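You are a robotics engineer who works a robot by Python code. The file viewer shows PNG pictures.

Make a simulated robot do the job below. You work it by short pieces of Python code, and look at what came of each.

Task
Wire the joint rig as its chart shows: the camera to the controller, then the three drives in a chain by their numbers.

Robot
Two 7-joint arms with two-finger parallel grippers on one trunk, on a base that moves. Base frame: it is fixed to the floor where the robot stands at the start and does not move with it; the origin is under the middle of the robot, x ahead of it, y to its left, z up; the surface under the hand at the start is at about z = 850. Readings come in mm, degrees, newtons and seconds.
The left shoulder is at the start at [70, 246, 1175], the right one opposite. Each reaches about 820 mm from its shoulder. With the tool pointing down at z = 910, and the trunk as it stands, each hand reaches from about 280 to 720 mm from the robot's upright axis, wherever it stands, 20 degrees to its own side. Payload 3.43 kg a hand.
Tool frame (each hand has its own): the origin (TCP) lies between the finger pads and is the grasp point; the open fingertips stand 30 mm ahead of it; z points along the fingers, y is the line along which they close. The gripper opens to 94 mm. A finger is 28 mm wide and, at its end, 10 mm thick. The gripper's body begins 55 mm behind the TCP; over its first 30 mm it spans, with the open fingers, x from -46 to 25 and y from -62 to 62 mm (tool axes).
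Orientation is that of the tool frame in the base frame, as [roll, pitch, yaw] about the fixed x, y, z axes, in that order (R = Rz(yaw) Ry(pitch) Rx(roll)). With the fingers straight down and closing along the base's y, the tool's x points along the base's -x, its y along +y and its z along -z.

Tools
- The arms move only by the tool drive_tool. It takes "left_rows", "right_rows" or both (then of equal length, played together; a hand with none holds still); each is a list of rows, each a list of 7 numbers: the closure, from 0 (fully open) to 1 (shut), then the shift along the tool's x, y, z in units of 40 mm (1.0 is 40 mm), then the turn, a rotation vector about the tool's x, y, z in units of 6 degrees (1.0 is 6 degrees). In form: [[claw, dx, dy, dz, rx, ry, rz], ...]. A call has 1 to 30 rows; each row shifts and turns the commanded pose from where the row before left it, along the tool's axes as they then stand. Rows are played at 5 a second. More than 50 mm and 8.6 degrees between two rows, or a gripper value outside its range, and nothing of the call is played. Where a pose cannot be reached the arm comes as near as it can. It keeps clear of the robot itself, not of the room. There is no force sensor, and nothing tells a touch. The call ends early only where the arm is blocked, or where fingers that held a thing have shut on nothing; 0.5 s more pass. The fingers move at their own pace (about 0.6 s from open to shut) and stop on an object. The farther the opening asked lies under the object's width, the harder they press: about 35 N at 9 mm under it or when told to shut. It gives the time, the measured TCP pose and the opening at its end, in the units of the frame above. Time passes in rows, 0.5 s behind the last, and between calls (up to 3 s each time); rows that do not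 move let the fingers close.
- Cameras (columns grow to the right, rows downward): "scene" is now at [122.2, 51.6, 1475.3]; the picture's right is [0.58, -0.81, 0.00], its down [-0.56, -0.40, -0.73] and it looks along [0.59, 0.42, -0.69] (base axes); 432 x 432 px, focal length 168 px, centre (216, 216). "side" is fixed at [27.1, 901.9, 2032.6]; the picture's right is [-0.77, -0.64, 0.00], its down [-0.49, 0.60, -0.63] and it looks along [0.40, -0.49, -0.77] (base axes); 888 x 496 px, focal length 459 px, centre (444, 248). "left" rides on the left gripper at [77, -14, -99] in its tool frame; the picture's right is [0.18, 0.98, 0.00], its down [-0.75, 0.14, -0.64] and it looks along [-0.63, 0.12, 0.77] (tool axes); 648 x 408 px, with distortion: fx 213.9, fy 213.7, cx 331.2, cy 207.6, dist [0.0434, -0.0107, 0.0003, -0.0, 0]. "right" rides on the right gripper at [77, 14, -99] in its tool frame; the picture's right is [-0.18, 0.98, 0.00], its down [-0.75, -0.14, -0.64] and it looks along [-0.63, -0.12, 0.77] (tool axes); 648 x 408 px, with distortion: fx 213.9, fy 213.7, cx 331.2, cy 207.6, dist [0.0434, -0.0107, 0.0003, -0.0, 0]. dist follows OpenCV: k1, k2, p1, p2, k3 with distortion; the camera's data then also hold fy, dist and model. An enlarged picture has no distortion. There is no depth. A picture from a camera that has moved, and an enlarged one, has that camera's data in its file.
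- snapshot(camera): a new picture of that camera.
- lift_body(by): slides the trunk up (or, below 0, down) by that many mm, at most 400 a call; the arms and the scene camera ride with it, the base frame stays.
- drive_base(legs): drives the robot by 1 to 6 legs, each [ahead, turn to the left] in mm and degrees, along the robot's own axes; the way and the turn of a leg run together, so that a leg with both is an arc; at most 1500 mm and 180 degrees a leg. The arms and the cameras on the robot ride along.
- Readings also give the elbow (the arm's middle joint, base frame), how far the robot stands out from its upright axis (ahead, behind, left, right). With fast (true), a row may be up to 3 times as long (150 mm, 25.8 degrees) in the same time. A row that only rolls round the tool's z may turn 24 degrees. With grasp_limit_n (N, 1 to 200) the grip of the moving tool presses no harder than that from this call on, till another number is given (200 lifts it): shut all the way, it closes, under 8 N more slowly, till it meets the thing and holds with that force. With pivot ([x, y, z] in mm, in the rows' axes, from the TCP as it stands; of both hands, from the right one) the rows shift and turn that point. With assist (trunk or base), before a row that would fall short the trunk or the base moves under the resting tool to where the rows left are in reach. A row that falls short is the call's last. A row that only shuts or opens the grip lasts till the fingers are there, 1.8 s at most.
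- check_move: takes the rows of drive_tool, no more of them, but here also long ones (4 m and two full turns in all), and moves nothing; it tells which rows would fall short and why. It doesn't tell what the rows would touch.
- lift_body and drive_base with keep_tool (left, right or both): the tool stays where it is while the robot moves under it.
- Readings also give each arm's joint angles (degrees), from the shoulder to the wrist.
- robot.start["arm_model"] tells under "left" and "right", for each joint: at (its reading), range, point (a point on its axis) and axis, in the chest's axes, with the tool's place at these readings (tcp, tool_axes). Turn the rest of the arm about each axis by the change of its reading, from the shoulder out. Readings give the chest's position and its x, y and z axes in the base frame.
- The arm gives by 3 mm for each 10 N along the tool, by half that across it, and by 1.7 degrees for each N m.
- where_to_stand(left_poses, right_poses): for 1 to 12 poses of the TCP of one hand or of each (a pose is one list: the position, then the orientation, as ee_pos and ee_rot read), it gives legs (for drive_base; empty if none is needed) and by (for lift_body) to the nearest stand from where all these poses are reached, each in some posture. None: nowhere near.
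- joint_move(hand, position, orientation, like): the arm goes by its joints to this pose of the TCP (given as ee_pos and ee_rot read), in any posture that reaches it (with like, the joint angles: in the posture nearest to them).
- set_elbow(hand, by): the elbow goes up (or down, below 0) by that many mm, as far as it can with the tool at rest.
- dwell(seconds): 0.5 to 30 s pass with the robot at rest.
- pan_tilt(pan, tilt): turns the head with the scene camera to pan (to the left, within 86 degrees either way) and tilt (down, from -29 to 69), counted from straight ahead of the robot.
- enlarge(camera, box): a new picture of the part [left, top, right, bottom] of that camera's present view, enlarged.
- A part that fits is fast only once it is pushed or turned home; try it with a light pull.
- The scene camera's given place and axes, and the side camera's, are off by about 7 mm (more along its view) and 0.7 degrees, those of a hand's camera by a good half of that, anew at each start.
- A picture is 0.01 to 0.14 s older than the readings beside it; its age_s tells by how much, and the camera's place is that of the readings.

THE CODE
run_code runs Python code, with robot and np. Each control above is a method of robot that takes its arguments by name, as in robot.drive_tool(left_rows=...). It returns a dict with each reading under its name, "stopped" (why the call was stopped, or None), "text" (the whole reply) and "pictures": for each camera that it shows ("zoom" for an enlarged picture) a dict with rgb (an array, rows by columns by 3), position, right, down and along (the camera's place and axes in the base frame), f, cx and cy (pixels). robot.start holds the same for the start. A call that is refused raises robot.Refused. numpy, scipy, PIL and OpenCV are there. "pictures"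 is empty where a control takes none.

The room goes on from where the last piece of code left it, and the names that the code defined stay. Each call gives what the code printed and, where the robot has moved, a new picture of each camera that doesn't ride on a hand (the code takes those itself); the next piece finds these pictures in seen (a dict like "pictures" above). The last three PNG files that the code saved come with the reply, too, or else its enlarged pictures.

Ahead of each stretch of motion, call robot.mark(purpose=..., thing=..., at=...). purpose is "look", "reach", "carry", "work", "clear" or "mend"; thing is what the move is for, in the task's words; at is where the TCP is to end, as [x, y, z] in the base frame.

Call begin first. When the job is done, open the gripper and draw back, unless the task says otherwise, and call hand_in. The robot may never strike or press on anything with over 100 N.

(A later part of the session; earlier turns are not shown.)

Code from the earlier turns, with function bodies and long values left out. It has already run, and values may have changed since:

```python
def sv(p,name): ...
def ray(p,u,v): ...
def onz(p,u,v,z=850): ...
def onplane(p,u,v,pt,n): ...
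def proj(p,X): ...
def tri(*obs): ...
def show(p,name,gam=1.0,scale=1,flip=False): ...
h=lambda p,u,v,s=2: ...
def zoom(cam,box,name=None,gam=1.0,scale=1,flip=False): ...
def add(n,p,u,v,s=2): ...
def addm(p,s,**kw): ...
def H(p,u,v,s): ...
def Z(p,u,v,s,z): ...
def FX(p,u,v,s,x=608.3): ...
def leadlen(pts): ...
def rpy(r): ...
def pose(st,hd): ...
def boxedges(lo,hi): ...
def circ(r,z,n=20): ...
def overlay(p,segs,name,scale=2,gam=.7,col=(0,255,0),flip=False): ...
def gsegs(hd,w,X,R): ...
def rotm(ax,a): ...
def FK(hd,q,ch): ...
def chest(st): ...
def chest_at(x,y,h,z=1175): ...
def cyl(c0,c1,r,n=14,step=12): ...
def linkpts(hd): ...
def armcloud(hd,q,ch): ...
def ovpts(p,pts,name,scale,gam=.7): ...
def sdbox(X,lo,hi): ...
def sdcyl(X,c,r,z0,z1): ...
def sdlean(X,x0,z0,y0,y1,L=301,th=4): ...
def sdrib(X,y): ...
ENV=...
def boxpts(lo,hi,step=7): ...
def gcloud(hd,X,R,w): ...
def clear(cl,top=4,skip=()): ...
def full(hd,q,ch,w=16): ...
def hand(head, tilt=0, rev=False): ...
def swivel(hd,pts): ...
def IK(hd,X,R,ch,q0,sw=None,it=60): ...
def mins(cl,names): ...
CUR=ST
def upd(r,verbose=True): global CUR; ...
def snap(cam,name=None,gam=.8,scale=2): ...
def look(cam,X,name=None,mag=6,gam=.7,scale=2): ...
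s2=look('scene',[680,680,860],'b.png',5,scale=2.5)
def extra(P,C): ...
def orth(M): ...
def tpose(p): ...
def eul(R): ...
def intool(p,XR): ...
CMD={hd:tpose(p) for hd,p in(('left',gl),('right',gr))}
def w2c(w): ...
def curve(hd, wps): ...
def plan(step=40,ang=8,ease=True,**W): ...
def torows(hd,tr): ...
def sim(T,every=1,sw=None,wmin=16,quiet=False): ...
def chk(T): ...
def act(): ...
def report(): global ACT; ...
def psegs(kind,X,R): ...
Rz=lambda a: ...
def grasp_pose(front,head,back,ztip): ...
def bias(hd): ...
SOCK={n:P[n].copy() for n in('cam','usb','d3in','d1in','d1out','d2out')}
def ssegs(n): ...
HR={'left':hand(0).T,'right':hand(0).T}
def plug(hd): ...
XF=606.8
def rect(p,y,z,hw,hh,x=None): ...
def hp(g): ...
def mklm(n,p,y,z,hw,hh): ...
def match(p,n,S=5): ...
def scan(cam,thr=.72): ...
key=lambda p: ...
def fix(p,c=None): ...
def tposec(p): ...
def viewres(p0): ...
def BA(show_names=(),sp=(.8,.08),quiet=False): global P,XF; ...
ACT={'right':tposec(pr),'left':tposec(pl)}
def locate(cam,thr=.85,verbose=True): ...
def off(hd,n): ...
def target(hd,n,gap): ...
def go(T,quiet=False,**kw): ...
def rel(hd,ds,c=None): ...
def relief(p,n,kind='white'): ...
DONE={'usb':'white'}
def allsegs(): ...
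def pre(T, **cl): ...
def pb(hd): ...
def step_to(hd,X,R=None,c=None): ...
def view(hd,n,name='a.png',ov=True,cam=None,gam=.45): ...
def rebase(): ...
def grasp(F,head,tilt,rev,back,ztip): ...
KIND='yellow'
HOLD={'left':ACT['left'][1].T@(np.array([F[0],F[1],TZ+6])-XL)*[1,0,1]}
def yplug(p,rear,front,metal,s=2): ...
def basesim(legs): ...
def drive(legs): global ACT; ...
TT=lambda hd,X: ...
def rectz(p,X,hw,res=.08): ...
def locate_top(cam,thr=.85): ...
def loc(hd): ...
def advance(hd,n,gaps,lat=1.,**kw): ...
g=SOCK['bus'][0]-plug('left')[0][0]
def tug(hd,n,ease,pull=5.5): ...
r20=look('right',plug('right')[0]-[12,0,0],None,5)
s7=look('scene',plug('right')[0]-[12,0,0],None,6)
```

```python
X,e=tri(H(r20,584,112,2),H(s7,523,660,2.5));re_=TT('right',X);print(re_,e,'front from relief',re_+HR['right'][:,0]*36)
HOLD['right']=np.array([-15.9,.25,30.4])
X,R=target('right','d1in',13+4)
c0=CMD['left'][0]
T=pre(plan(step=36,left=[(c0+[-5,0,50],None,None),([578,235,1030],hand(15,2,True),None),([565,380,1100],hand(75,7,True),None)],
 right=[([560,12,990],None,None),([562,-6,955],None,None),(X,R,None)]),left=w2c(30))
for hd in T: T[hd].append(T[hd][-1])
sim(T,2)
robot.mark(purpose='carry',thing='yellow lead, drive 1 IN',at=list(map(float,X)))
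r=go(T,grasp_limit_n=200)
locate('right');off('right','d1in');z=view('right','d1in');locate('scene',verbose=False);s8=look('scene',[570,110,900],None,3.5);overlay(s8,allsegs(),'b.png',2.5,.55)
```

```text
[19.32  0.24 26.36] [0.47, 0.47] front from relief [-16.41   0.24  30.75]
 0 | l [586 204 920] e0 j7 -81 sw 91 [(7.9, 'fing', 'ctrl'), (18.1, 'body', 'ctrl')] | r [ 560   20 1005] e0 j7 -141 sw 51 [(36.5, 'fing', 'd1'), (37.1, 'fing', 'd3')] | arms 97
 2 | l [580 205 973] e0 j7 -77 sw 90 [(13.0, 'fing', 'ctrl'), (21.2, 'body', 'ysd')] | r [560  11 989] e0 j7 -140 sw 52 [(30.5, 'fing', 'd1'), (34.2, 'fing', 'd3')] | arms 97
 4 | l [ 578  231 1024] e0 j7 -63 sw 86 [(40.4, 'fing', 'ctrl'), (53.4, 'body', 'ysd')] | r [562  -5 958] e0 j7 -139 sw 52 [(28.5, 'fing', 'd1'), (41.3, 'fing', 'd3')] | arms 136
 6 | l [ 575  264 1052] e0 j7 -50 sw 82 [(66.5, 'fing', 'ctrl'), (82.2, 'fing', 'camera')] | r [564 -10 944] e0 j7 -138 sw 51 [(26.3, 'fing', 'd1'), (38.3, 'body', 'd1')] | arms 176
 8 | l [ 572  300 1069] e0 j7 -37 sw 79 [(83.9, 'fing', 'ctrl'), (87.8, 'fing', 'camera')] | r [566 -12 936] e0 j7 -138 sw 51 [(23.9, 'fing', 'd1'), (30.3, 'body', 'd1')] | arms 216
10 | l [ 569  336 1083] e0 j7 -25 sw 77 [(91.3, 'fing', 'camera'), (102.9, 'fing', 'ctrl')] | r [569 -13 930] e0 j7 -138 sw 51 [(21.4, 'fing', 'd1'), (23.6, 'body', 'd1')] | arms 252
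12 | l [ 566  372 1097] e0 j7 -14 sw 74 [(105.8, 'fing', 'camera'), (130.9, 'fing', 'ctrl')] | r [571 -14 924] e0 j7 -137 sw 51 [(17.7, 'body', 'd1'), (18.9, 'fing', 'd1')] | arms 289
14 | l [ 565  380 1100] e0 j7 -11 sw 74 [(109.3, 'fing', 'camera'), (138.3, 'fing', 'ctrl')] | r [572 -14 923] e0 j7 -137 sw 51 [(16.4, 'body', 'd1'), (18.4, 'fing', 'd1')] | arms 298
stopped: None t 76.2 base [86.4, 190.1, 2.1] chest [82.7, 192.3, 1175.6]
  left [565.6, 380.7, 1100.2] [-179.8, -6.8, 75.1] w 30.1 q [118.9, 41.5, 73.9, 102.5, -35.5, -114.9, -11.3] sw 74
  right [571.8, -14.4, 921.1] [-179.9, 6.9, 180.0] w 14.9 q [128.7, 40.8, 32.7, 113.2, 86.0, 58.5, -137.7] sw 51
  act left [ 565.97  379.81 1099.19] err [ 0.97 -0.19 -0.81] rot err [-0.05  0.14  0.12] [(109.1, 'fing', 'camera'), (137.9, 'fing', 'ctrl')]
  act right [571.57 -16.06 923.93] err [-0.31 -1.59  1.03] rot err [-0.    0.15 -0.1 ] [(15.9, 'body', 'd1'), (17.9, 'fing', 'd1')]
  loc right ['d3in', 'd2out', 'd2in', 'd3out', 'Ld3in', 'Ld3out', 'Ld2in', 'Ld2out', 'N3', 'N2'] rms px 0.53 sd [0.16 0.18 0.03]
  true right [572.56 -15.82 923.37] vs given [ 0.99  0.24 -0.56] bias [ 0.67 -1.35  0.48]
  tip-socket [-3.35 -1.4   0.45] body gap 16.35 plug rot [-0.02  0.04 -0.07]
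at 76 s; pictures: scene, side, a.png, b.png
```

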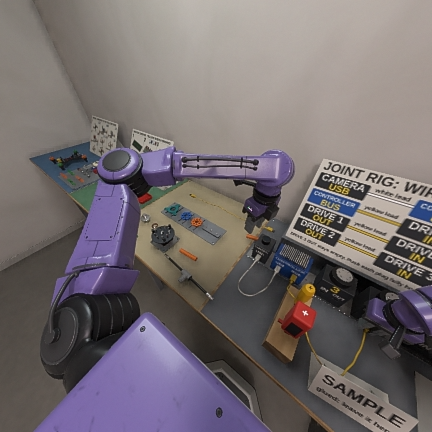

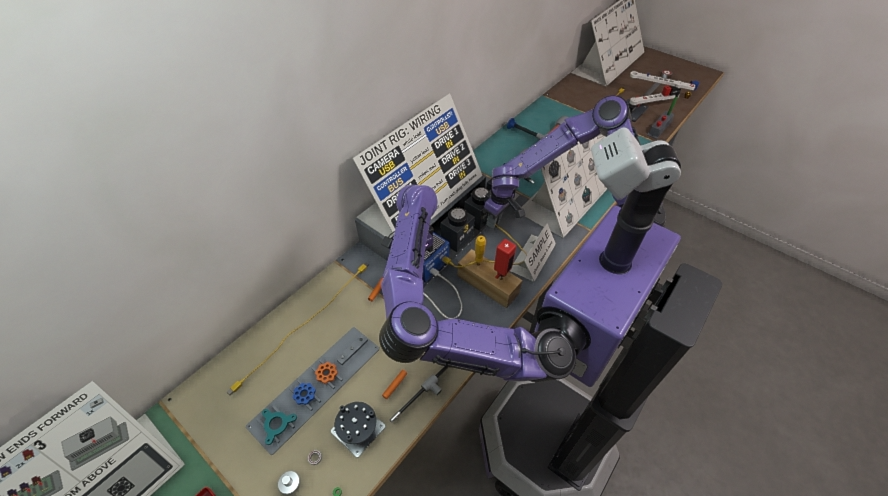

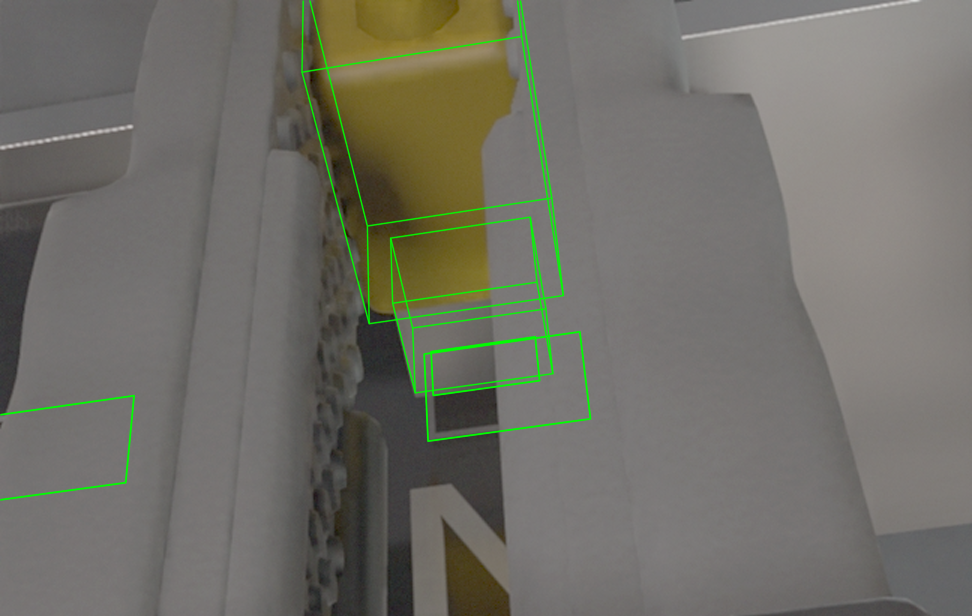

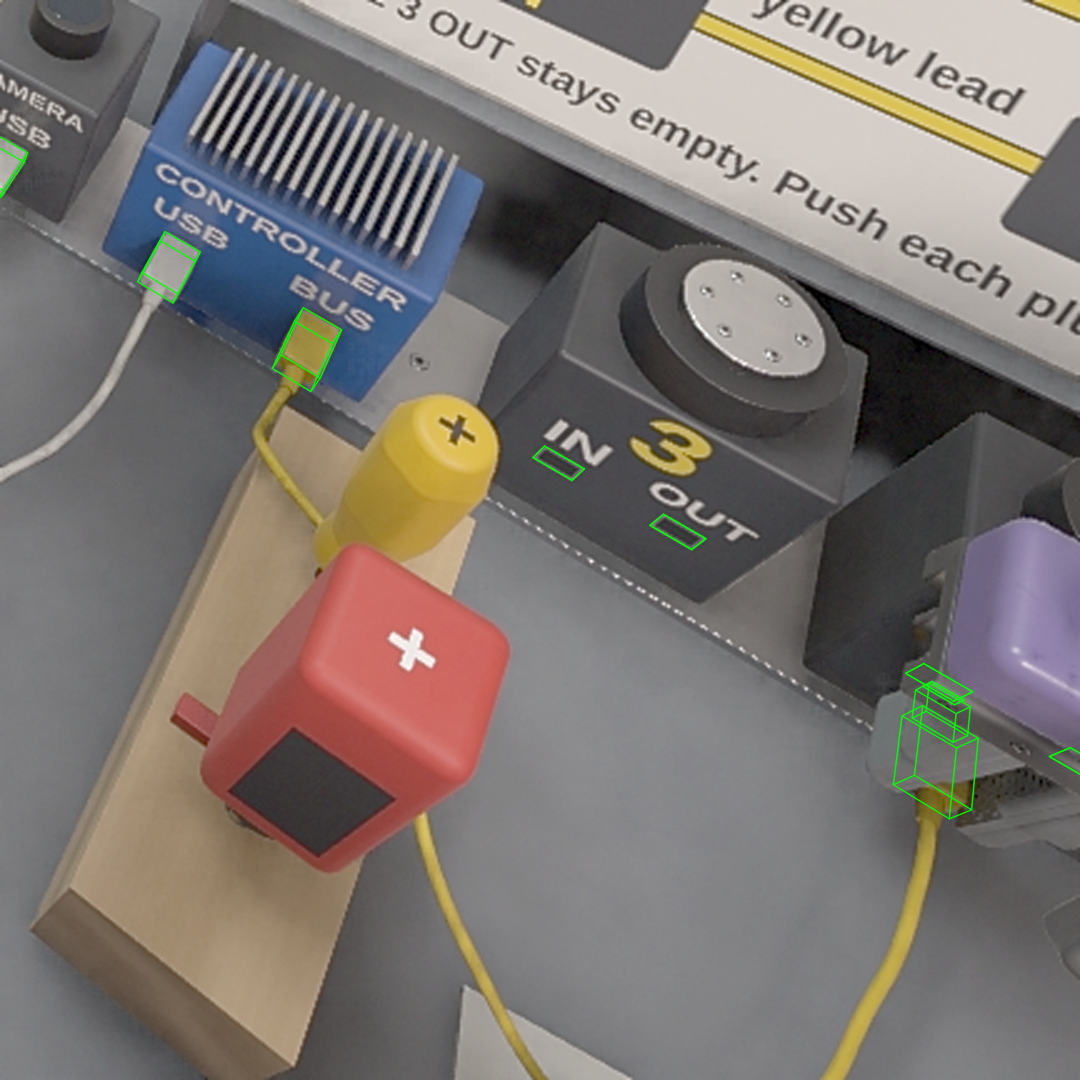

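```python
robot.mark(purpose='work',thing='yellow lead, drive 1 IN',at=list(map(float,target('right','d1in',0)[0])))
advance('right','d1in',[15,12.5,8],lat=.7);z=view('right','d1in',ov=False)
```

```text
t 77.3 [('right', [578.6, -13.7, 922.6], 14.9)]
  loc right ['d3in', 'd2out', 'd2in', 'd3out', 'Ld3in', 'Ld3out', 'Ld2in', 'Ld2out', 'N3', 'N2'] rms px 0.53 sd [0.15 0.17 0.03]
  true right [578.81 -14.4  923.88] vs given [ 0.1   0.75 -0.85] bias [-1.42 -0.91  1.31]
  tip-socket [2.77 0.08 0.82] body gap 10.23 plug rot [ 0.05  0.3  -0.03]
at 77 s; pictures: scene, side, a.png
```

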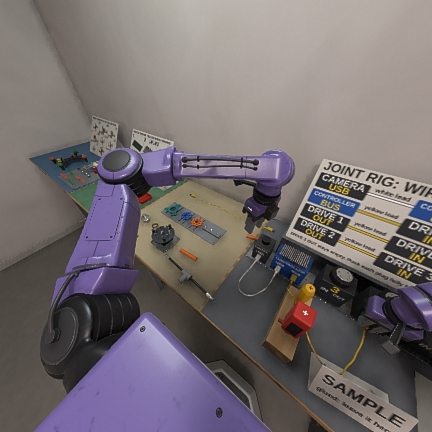

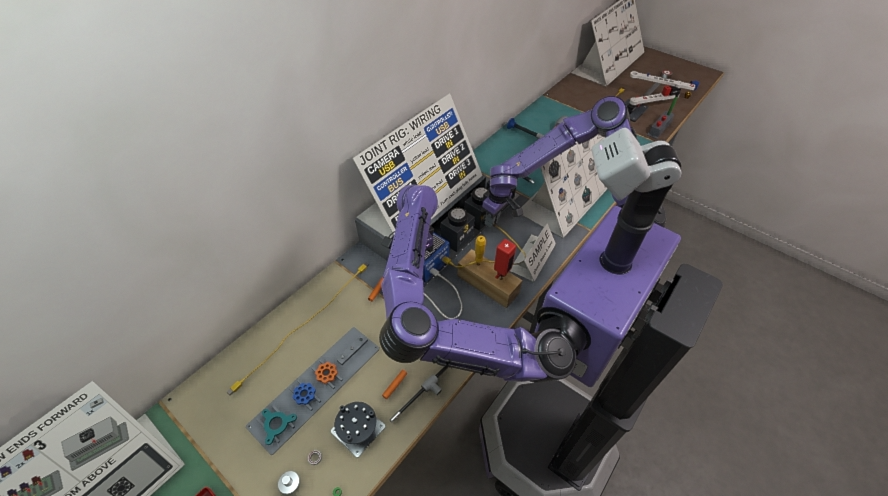

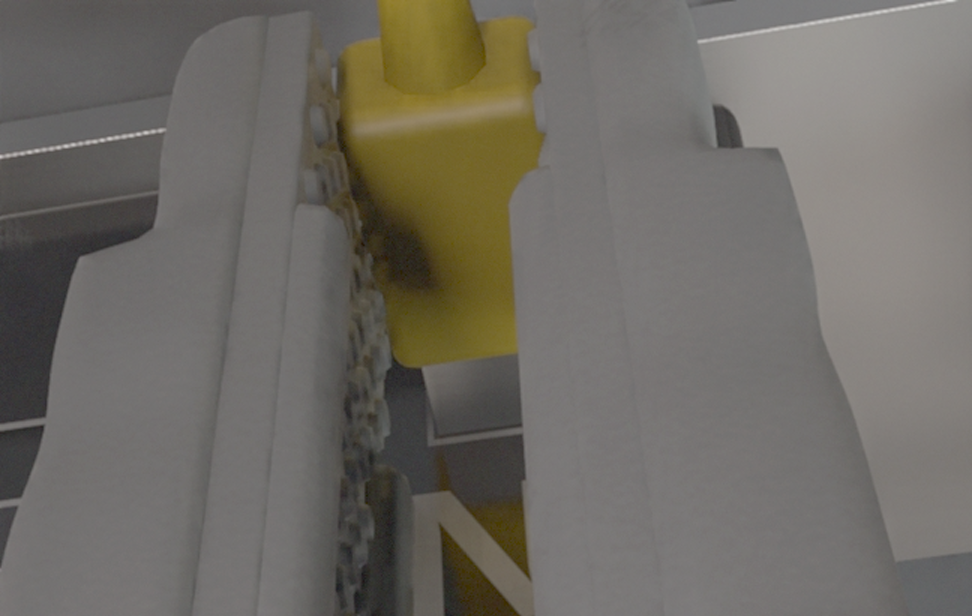

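```python
def gap(hd,n): return SOCK[n][0]-plug(hd)[0][0]
advance('right','d1in',[7.5,4.5,1.2],lat=.7)
g=gap('right','d1in')
if g<6: advance('right','d1in',[g-2.5,g-5.5],lat=0)
z=view('right','d1in',ov=False)
```

```text
t 78.2 [('right', [585.0, -14.6, 923.1], 14.9)]
  loc right ['d3in', 'd2out', 'd2in', 'd3out', 'Ld3in', 'Ld3out', 'Ld2in', 'Ld2out', 'N3', 'N2'] rms px 0.55 sd [0.15 0.15 0.03]
  true right [583.91 -14.29 924.08] vs given [-0.19  0.64 -0.18] bias [-5.35 -0.74  2.09]
  tip-socket [7.74 0.12 0.86] body gap 5.26 plug rot [ 0.01  0.57 -0.12]
t 79.3 [('right', [587.5, -13.1, 924.1], 14.9)]
  loc right ['d3in', 'd2out', 'd2in', 'd3out', 'Ld3in', 'Ld3out', 'Ld2in', 'Ld2out', 'N3', 'N2'] rms px 0.56 sd [0.14 0.17 0.03]
  true right [588.37 -13.8  924.12] vs given [ 0.92 -0.45 -0.39] bias [-6.39 -0.25  2.14]
  tip-socket [12.11  0.44  0.8 ] body gap 0.89 plug rot [-0.16  0.76 -0.27]
at 79 s; pictures: scene, side, a.png
```

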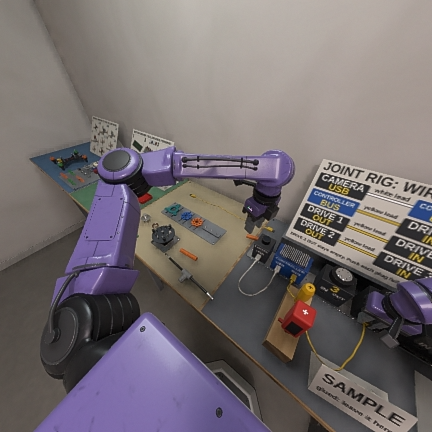

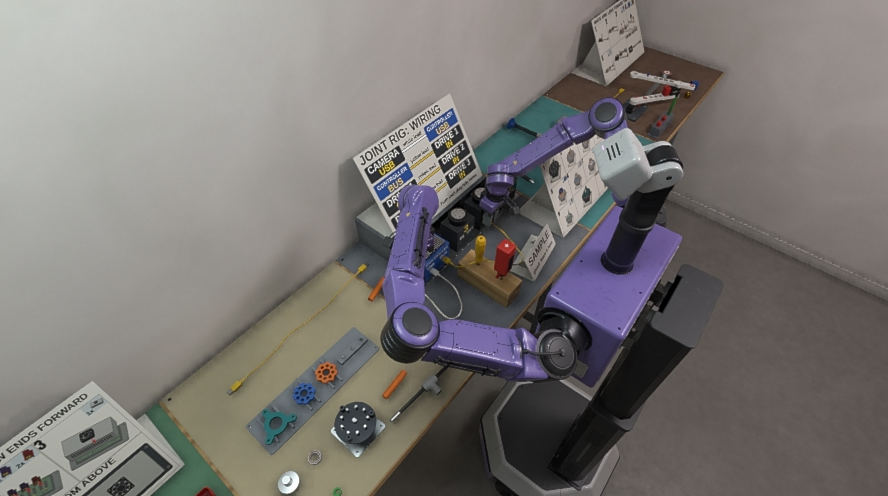

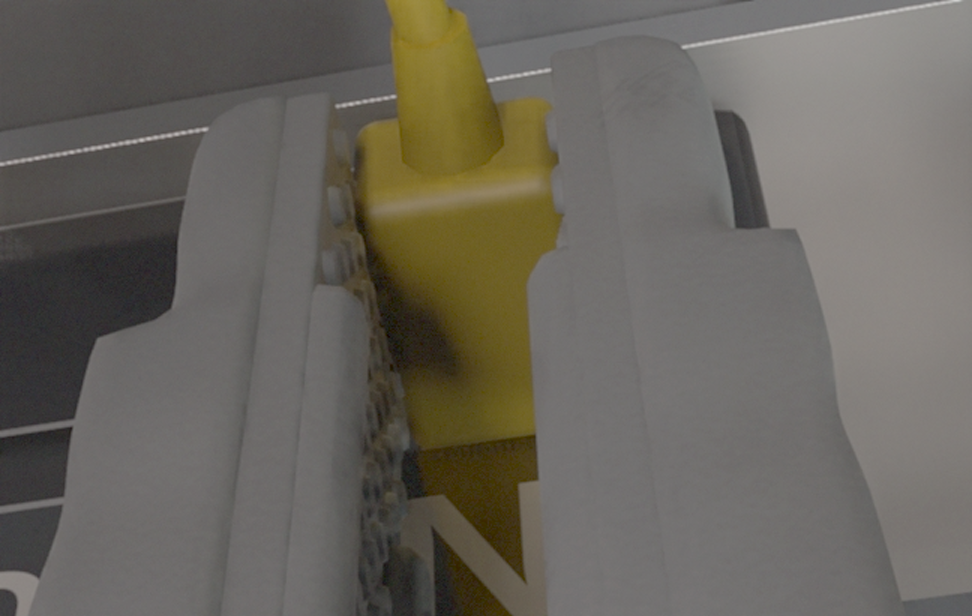

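```python
g=gap('right','d1in');advance('right','d1in',[g-1.5,g-2.8],lat=0);z=view('right','d1in',ov=False)
```

```text
t 80.0 [('right', [587.7, -13.1, 924.2], 14.9)]
  loc right ['d3in', 'd2out', 'd2in', 'd3out', 'Ld3in', 'Ld3out', 'Ld2in', 'Ld2out', 'N3', 'N2'] rms px 0.55 sd [0.14 0.19 0.03]
  true right [588.5  -13.81 924.23] vs given [1.46 0.08 1.6 ] bias [-9.06 -0.26  2.25]
  tip-socket [12.13  0.41  0.8 ] body gap 0.87 plug rot [-0.17  0.96 -0.28]
at 80 s; pictures: scene, side, a.png
```

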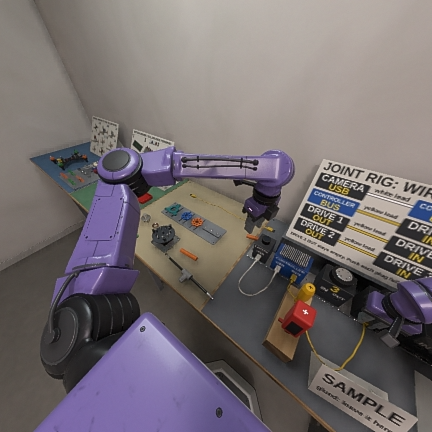

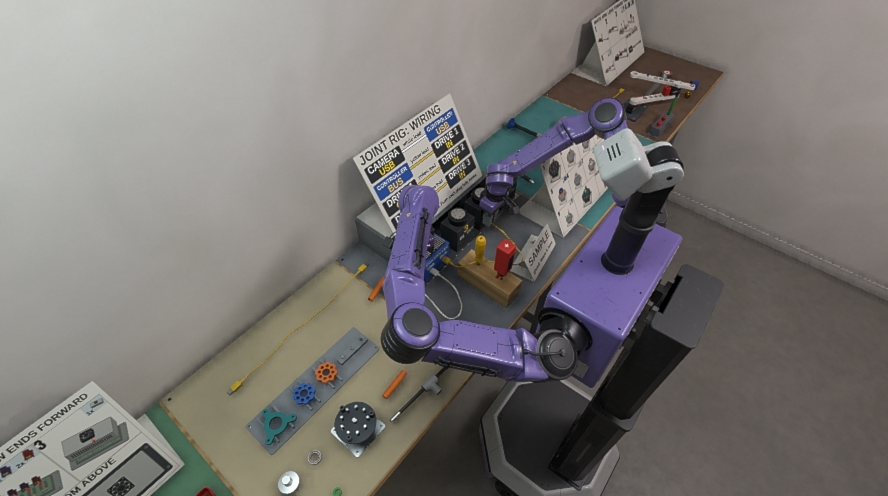

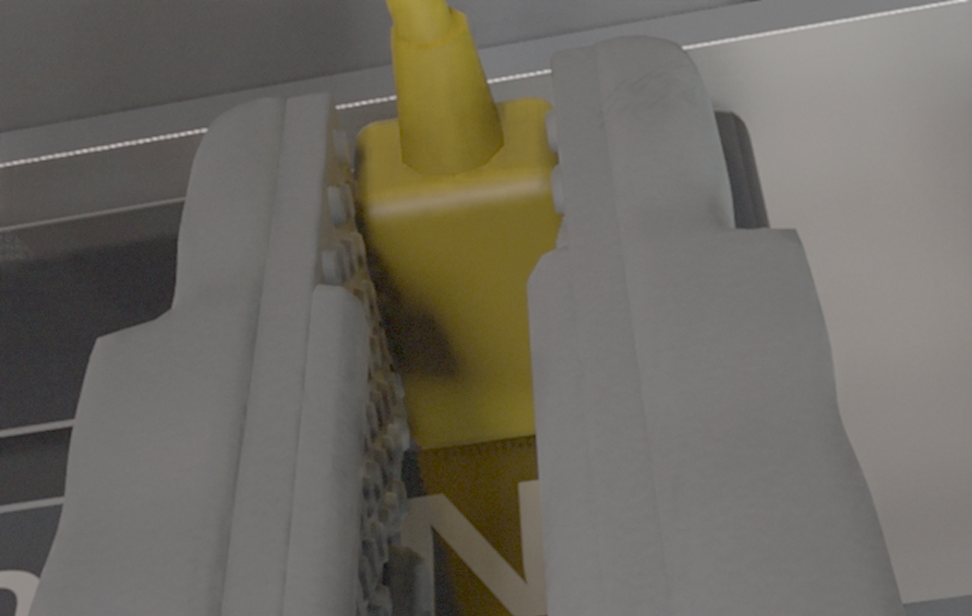

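```python
def allsegs(): return sum([ssegs(n) for n in SOCK if n not in DONE],[])+sum([psegs(KIND,*plug(hd)) for hd in HOLD],[])+sum([psegs(k,SOCK[n]-[.2,0,0],np.eye(3))[:12] for n,k in DONE.items()],[])
hr=tug('right','d1in',10,5);z=view('right','d1in')
a=snap('right','b.png')
```

```text
t 80.9 [('right', [587.2, -13.2, 923.7], 14.9)]
t 82.6 [('right', [584.6, -13.5, 922.7], 15.8)]
  loc right ['d3in', 'd2out', 'd2in', 'd3out', 'Ld3in', 'Ld3out', 'Ld2in', 'Ld2out', 'N3', 'N2'] rms px 0.56 sd [0.16 0.15 0.03]
  true right [585.22 -13.97 922.9 ] vs given [ 0.35 -0.33  0.46] bias [ 2.66 -0.42  0.92]
hand moved [-3.28 -0.16 -1.33]
at 83 s; pictures: scene, side, a.png, b.png
```

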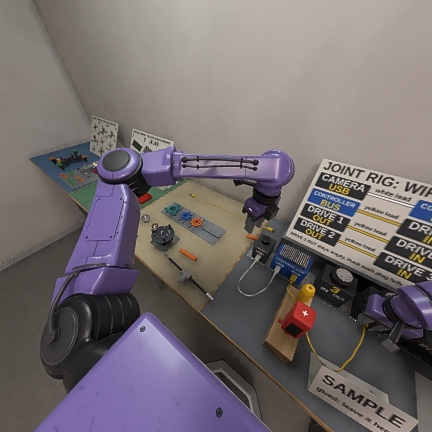

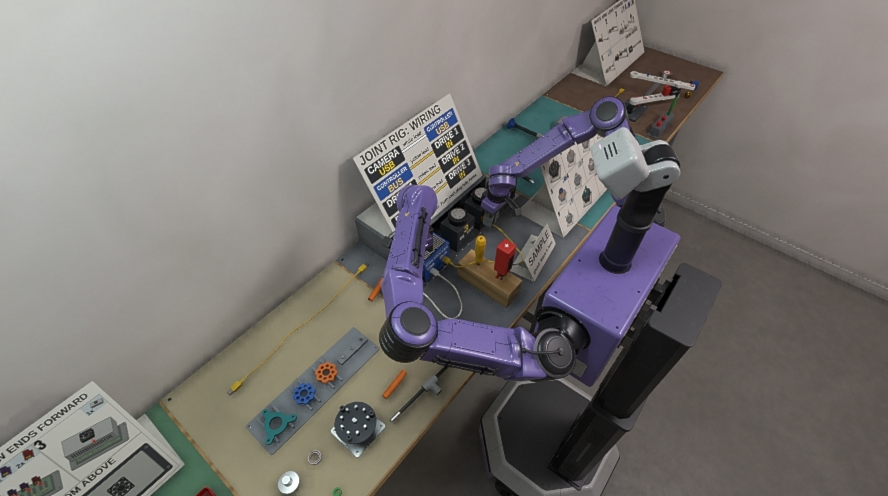

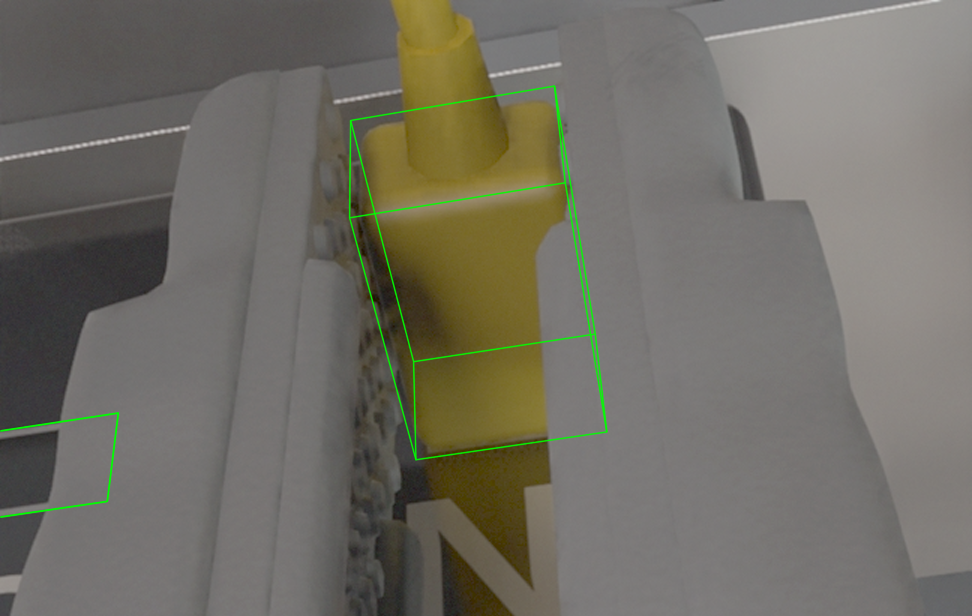

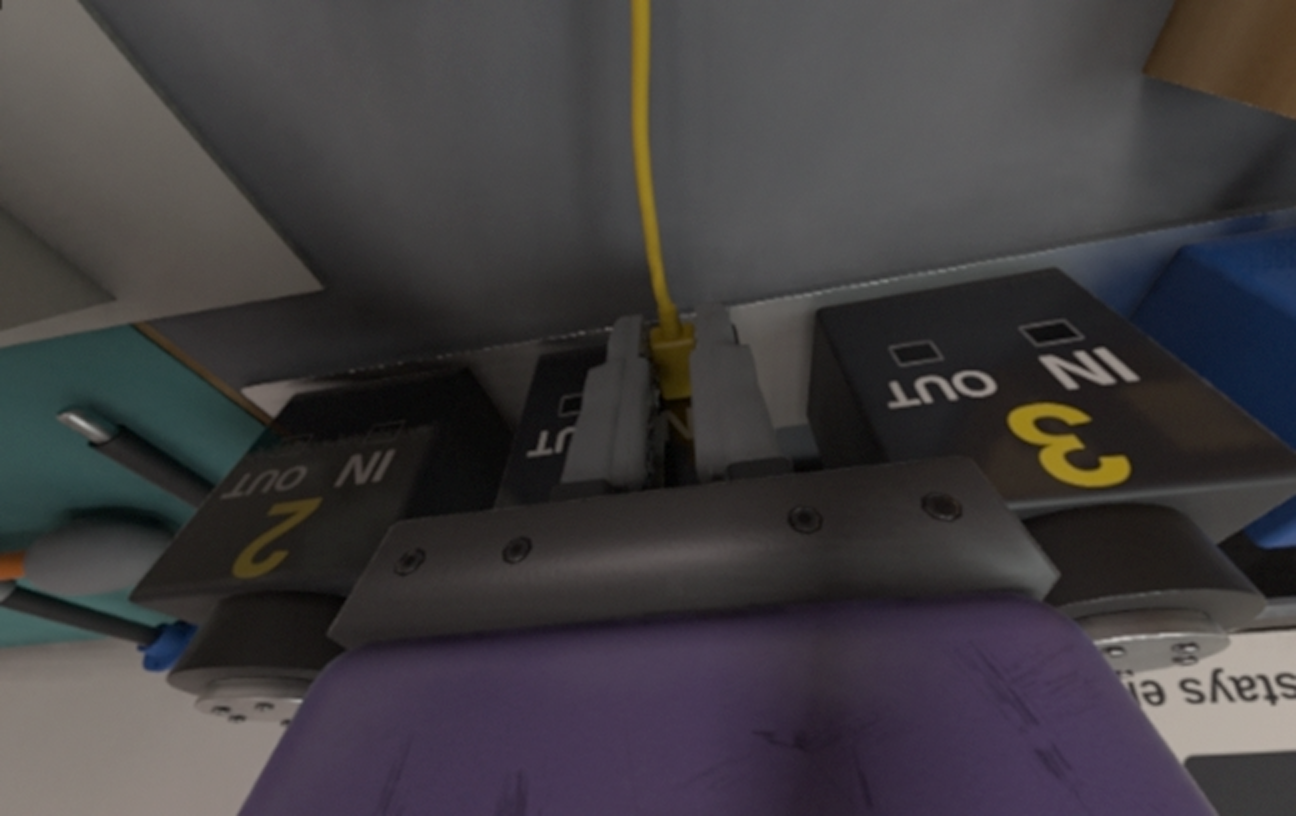

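```python
pr=scan('right',.85);BA(list(SOCK)+['c3L','c3FL','c3FR','c3R','c1FR','c1R'],quiet=True)
DC={n:(SOCK[n+'in'][1]+SOCK[n+'out'][1])/2 for n in('d1','d2','d3')};print(DC)
segs=[]
for y in DC.values():
    for r_,z_ in[(32,977.7),(22,983.7)]: segs+=[(a+[XF+35,y,0],b+[XF+35,y,0]) for a,b in circ(r_,z_,60)]
z=look('right',[625,-160,978],None,4);overlay(z,segs,'a.png',2,.5)
locate('scene',verbose=False)
r=go(pre(plan(step=36,right=[(CMD['right'][0]+[-8,0,50],None,None),([560,20,1060],hand(15,4),None)]),right=w2c(30)),quiet=True,grasp_limit_n=200) if False else None
d6=look('side',[520,-160,1090],'b.png',6,.6,1.5)
s9=look('scene',[520,-160,1090],'c.png',4,.6,2)
```

```text
right ['d3in 0.97 0.3 -0.2', 'd2out 0.92 -0.3 -0.0', 'd2in 0.95 -0.2 -0.0', 'd3out 0.97 0.2 -0.2', 'Ld3in 0.97 -0.1 0.1', 'Ld3out 0.95 -0.1 0.2', 'Ld2in 0.98 0.1 0.1', 'Ld2out 0.98 0.1 -0.0', 'N3 0.92 -0.0 -0.1', 'N2 0.96 -0.1 -0.1']
cost 188.8 dof 427 view rms [0.41 0.55 0.53 0.04 0.05 0.03] 2
cam [608.27 347.18 894.61] [0.35 0.28 1.24]
usb [608.3  265.1  894.64] [0.35 0.3  1.24]
d3in [608.28 111.02 894.61] [0.35 0.36 1.24]
d3out [608.27  69.02 894.63] [0.35 0.38 1.24]
d1in [608.34 -14.13 894.6 ] [0.36 0.46 1.24]
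d1out [608.36 -56.19 894.6 ] [0.36 0.49 1.24]
d2in [ 608.4  -139.39  894.58] [0.36 0.58 1.24]
d2out [ 608.38 -181.52  894.62] [0.36 0.64 1.24]
bus [608.43 204.93 894.59] [0.36 0.35 1.24]
c3L [643.28 105.1  984.89] [0.4  0.4  1.25]
c3FL [630.27  97.58 984.91] [0.4  0.4  1.25]
c3FR [630.19  82.5  984.87] [0.41 0.41 1.25]
c3R [643.21  75.06 985.04] [1.24 0.42 1.78]
c1FR [632.04 -43.15 982.8 ] [1.62 0.77 2.15]
c1R [643.97 -50.28 984.04] [1.69 0.8  2.14]
{'d1': np.float64(-35.160283183602694), 'd2': np.float64(-160.4543892889238), 'd3': np.float64(90.02336936193137)}
at 83 s; pictures: a.png, b.png, c.png
```

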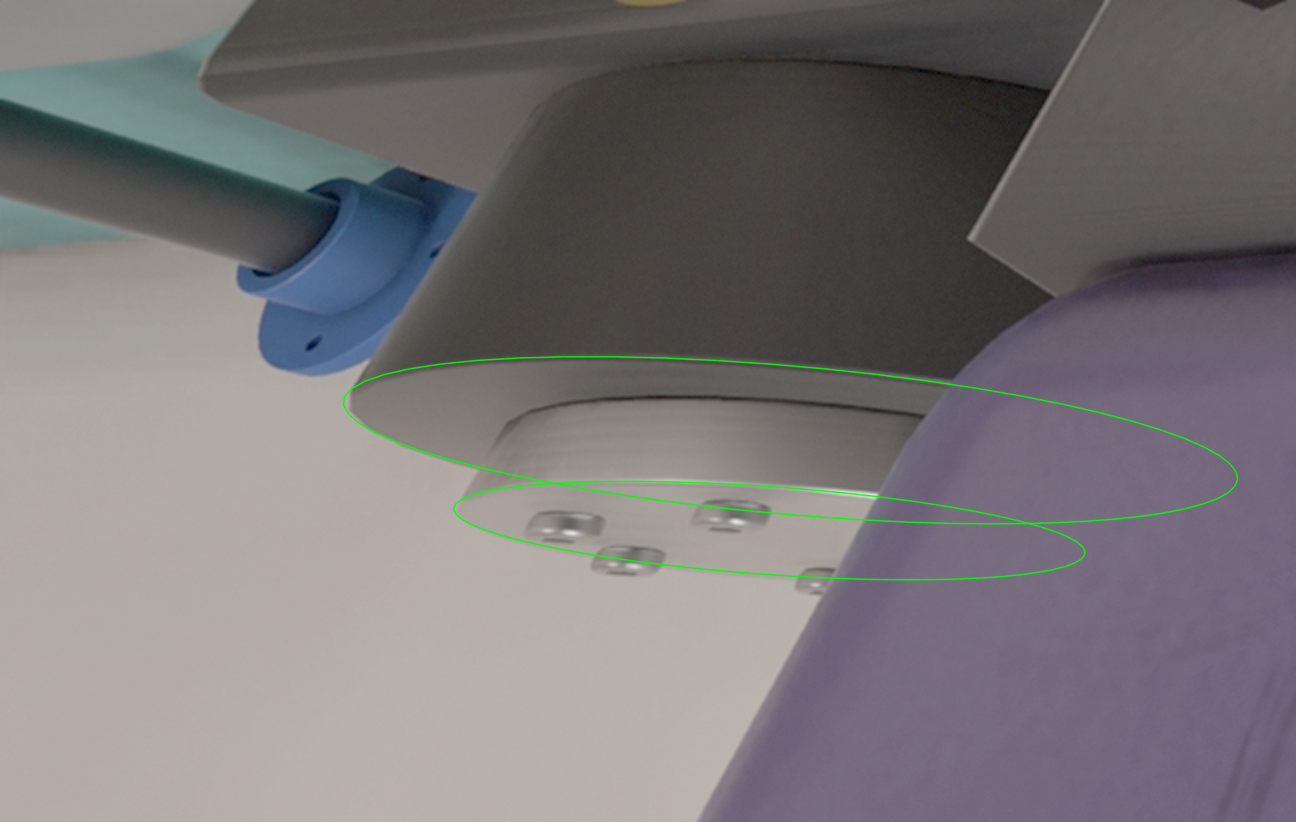

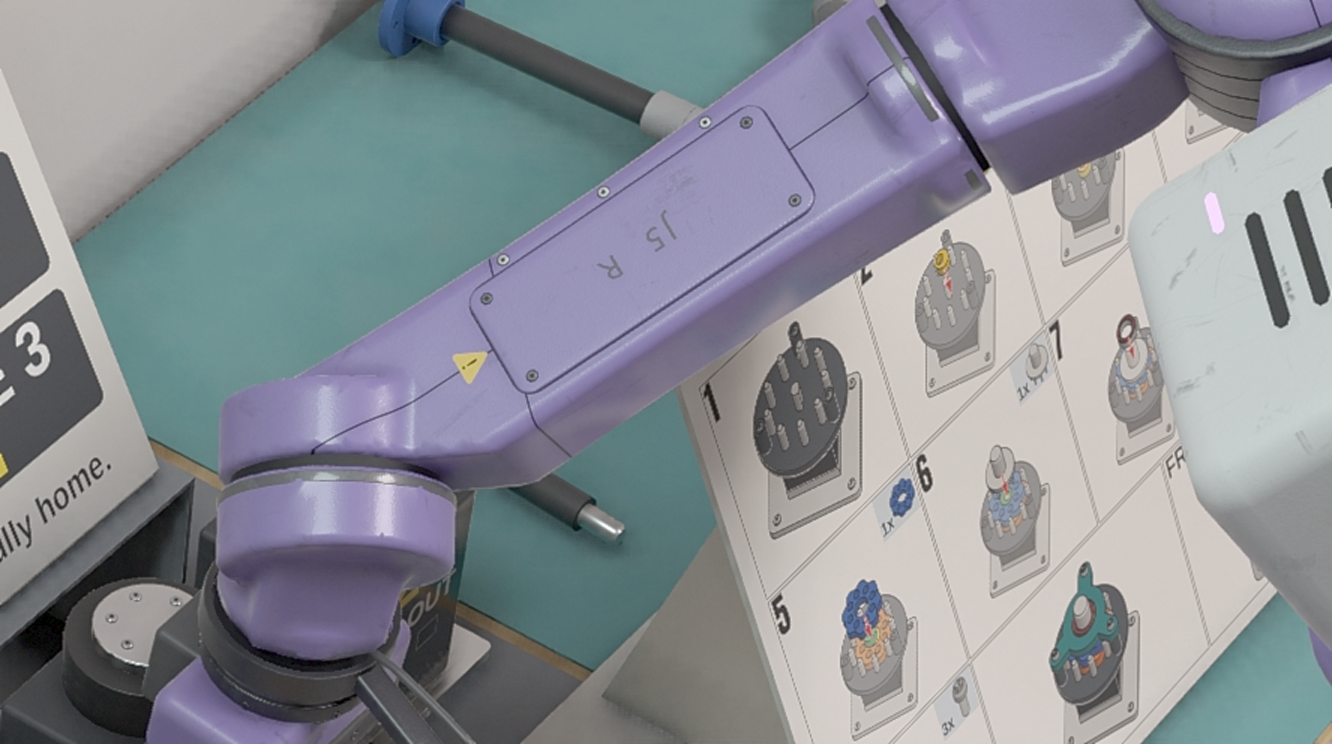

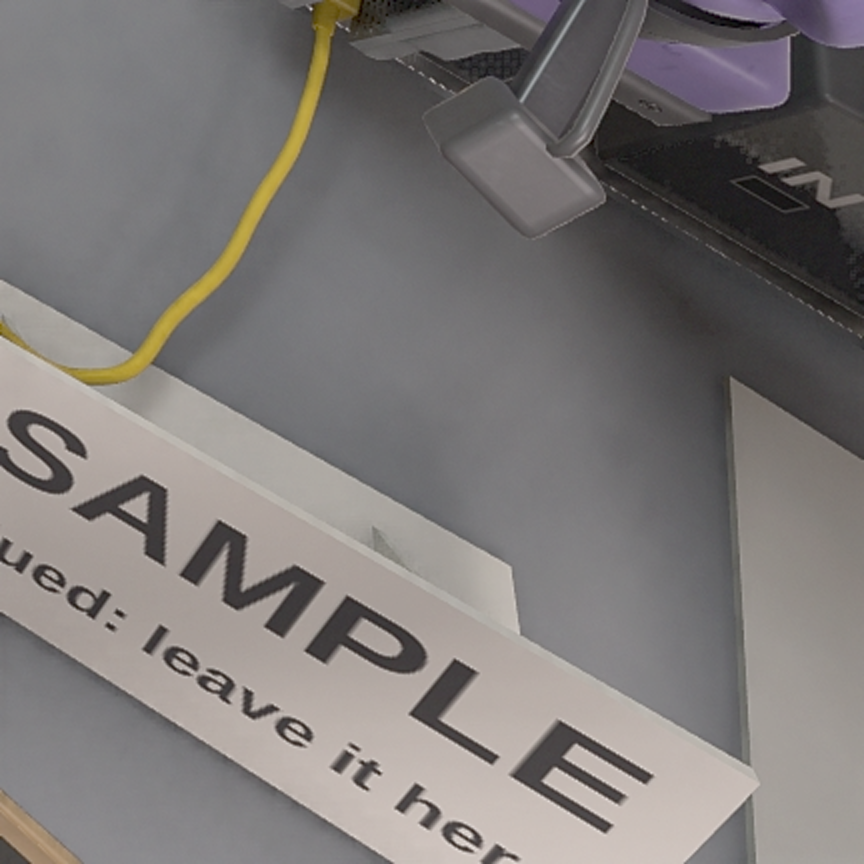

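```python
for nm,y in DC.items():
    ENV[nm]=lambda X,y=y:np.minimum.reduce([sdbox(X,[608.3,y-45,850],[679,y+45,957.5]),sdcyl(X,[643.3,y],31.9,940,977.7),sdcyl(X,[643.3,y],21.9,940,983.7)])
c0=CMD['right'][0]
T=pre(plan(step=36,ang=17,right=[(c0+[-8,0,50],None,None),([560,20,1060],hand(-60,3),None),([550,70,1125],hand(-85,0,True),None,-205)]),right=w2c(30))
sim(T,3)
robot.mark(purpose='clear',thing='yellow lead, drive 1 IN',at=[550,70,1125])
r=go(T,grasp_limit_n=200,fast=True)
def legs_to(x,y,h,back=False):
    x0,y0=CUR['chest position'][:2];h0=CUR['robot x, y, heading'][2];a=np.degrees(np.arctan2(y-y0,x-x0));d=np.hypot(x-x0,y-y0)
    if back: a=(a+360)%360-180;d=-d
    return [[0,round(float(a-h0),1)],[round(float(d)),0],[0,round(float(h-a),1)]]
legs=legs_to(175,490,0);print(legs);basesim(legs)
ch=chest_at(175,490,0)
for hd,X,R,sw in(('right',[800,387,885],hand(-87,0,True),40),('left',[775,866,884],hand(92,7,True),70)):
    q,e=IK(hd,np.array(X,float),R,ch,CUR[hd+'_joint angles'],sw);print(q,e,clear(full(hd,q,ch,30),4))
```

```text
0 | r [583 -14 922] e0 j7 -139 sw 51 [(8.2, 'fing', 'd1'), (9.5, 'body', 'd1')] | arms 297
 3 | r [ 569   -5 1008] e0 j7 -132 sw 52 [(28.3, 'fing', 'd1'), (40.4, 'fing', 'd3')] | arms 279
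 6 | r [ 560   21 1062] e0 j7 -90 sw 48 [(70.9, 'fing', 'd1'), (73.1, 'fing', 'd3')] | arms 194
 9 | r [ 556   36 1086] e0 j7 -45 sw 45 [(90.5, 'fing', 'd3'), (94.6, 'fing', 'd1')] | arms 186
12 | r [ 554   47 1101] e0 j7 2 sw 41 [(92.3, 'fing', 'ysd'), (107.5, 'fing', 'd3')] | arms 217
15 | r [ 552   58 1113] e0 j7 49 sw 35 [(86.8, 'fing', 'ysd'), (110.3, 'fing', 'd3')] | arms 207
18 | r [ 550   68 1124] e0 j7 94 sw 26 [(89.8, 'fing', 'ysd'), (112.6, 'fing', 'rsd')] | arms 201
19 | r [ 550   70 1125] e0 j7 100 sw 25 [(86.8, 'fing', 'ysd'), (110.7, 'fing', 'rsd')] | arms 201
stopped: None t 87.5 base [86.4, 190.1, 2.1] chest [82.8, 193.4, 1175.6]
  left [565.7, 381.0, 1100.8] [-179.9, -7.0, 74.9] w 30.1 q [119.0, 41.5, 73.9, 102.6, -35.5, -114.8, -11.3] sw 74
  right [550.5, 70.3, 1125.5] [179.9, 0.0, -85.0] w 30.0 q [158.0, 16.8, 30.2, 104.7, 130.6, 77.9, 101.2] sw 26
  act left [ 565.23  380.35 1098.86] err [ 0.23  0.35 -1.14] rot err [-0.03 -0.04  0.06] [(109.7, 'fing', 'camera'), (138.6, 'fing', 'ctrl')]
  act right [ 548.57   69.95 1125.84] err [-1.43 -0.05  0.84] rot err [-0.04  0.05 -0.18] [(87.0, 'fing', 'ysd'), (110.7, 'fing', 'rsd')]
[[0, 70.6], [311, 0], [0, -72.7]]
end 175 490 -0.0 [(28.7, ('trunk', 'rsd')), (56.3, ('right', 'ysd')), (76.2, ('right', 'rsd')), (89.1, ('trunk', 'block')), (90.0, ('trunk', 'sample')), (96.0, ('trunk', 'ysd'))]
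[102.74   4.26  39.53  54.65 113.78  72.34  99.62] 0.0028858453208809435 [(5.0, 'fing', 'table'), (9.9, 'cam', 'shelf'), (14.5, 4, 'chart'), (36.3, 'cam', 'chart')]
[ 94.14  45.39  64.62  67.89 -59.71 -87.06 -40.61] 5.179986115225389e-05 [(2.5, 'fing', 'table'), (75.7, 'body', 'wall'), (82.1, 5, 'wall'), (85.5, 'body', 'table')]
at 87 s; pictures: scene, side
```

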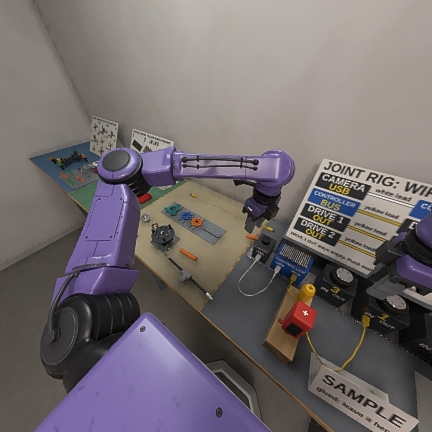

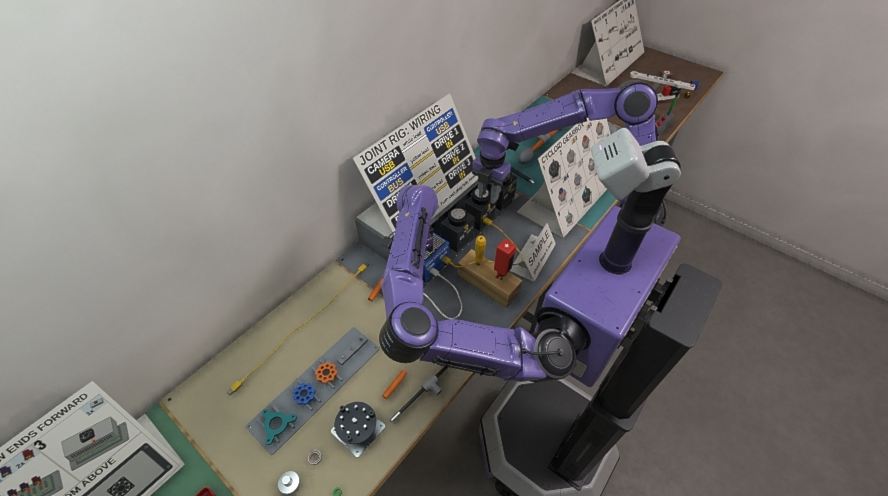

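```python
legs=legs_to(178,530,0);print(legs);assert basesim(legs)>25
robot.mark(purpose='reach',thing='yellow lead',at=[775,866,975])
r=drive(legs)
F,hdg=yplug(s2,[(257,145),(241,169)],[(206,123),(187,146)],[(182,118),(166,137)],2.5)
T=plan(step=42,left=[([F[0],F[1]-20,975],hand(hdg,7,True),None)],right=[([775,475,1020],hand(-88,0,True),None)])
sim(T,3);chk(T)
```

```text
[[0, 72.1], [350, 0], [0, -74.2]]
end 178 530 -0.0 [(28.7, ('trunk', 'rsd')), (56.1, ('right', 'ysd')), (76.2, ('right', 'rsd')), (89.0, ('trunk', 'block')), (90.0, ('trunk', 'sample')), (97.1, ('trunk', 'ysd'))]
stopped: None t 96.5 base [175.6, 516.7, -0.8] chest [176.8, 516.7, 1176.5]
  left [668.2, 679.3, 1101.0] [180.0, -6.9, 72.1] w 30.1 q [119.2, 41.4, 73.7, 102.6, -35.5, -114.6, -11.4] sw 74
  right [636.8, 369.3, 1124.8] [-180.0, 0.1, -87.8] w 30.0 q [158.0, 16.8, 30.2, 104.7, 130.5, 77.9, 101.2] sw 26
[]
front [772.02 883.78 861.7 ] [772.09 883.95 860.1 ] head 93.71174555513693 widths 15.099057313334747 12.80709872434864
 0 | l [ 678  697 1088] e0 j7 -12 sw 75 [(170.5, 'body', 'wall'), (188.8, 'fing', 'wall')] | r [ 650  380 1115] e0 j7 102 sw 26 [(111.1, 'fing', 'chart'), (116.8, 'fing', 'camera')] | arms 209
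 3 | l [ 730  789 1026] e0 j7 -20 sw 78 [(120.6, 'body', 'wall'), (135.4, 5, 'wall')] | r [ 719  432 1063] e0 j7 102 sw 24 [(94.2, 'fing', 'camera'), (94.5, 'cam', 'chart')] | arms 248
 6 | l [772 864 975] e0 j7 -28 sw 77 [(77.6, 'body', 'wall'), (86.0, 5, 'wall')] | r [ 775  475 1020] e0 j7 98 sw 24 [(76.2, 'body', 'wall'), (78.6, 'cam', 'chart')] | arms 266
every row is in reach
at 96 s; pictures: scene, side
```

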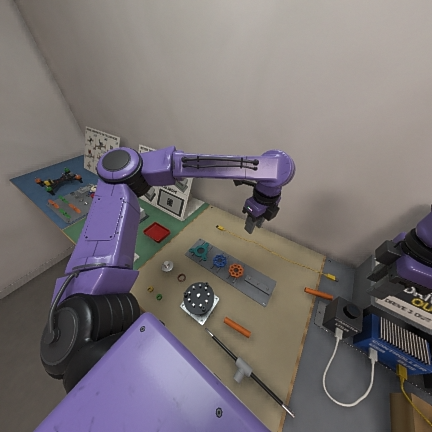

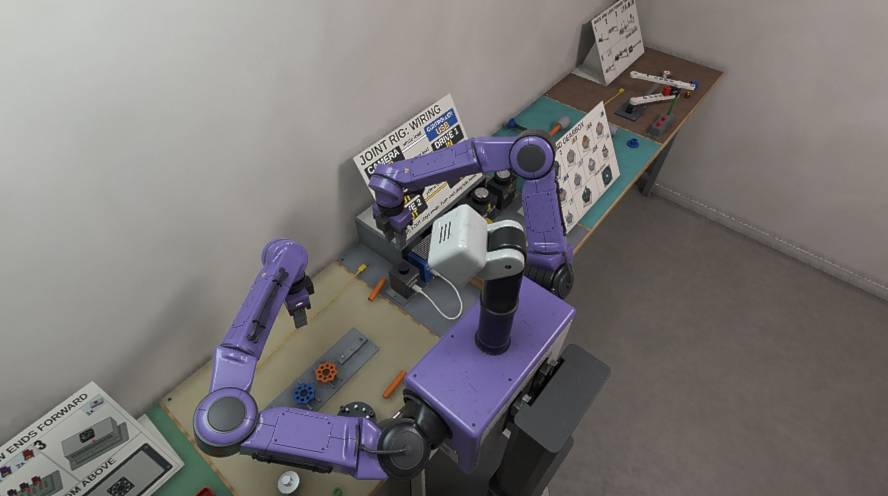

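```python
r=go(T);l30=look('left',F-[0,8,0],'a.png',5)
```

```text
stopped: None t 98.4 base [175.6, 516.7, -0.8] chest [178.2, 516.3, 1175.1]
  left [772.7, 861.4, 977.7] [179.9, -7.2, 93.5] w 30.1 q [102.4, 48.9, 69.7, 76.4, -53.8, -102.4, -27.7] sw 76
  right [778.1, 476.2, 1019.7] [179.9, 0.0, -87.8] w 30.0 q [121.6, -6.2, 33.3, 58.2, 129.8, 82.0, 97.3] sw 25
  act left [772.06 862.01 977.3 ] err [ 0.01 -1.85  2.3 ] rot err [ 0.16 -0.16 -0.09] [(77.3, 'body', 'wall'), (86.0, 5, 'wall')]
  act right [ 776.23  476.48 1020.34] err [1.23 1.48 0.34] rot err [-0.1   0.11  0.06] [(72.3, 'body', 'wall'), (77.3, 4, 'wall')]
at 98 s; pictures: scene, side, a.png
```

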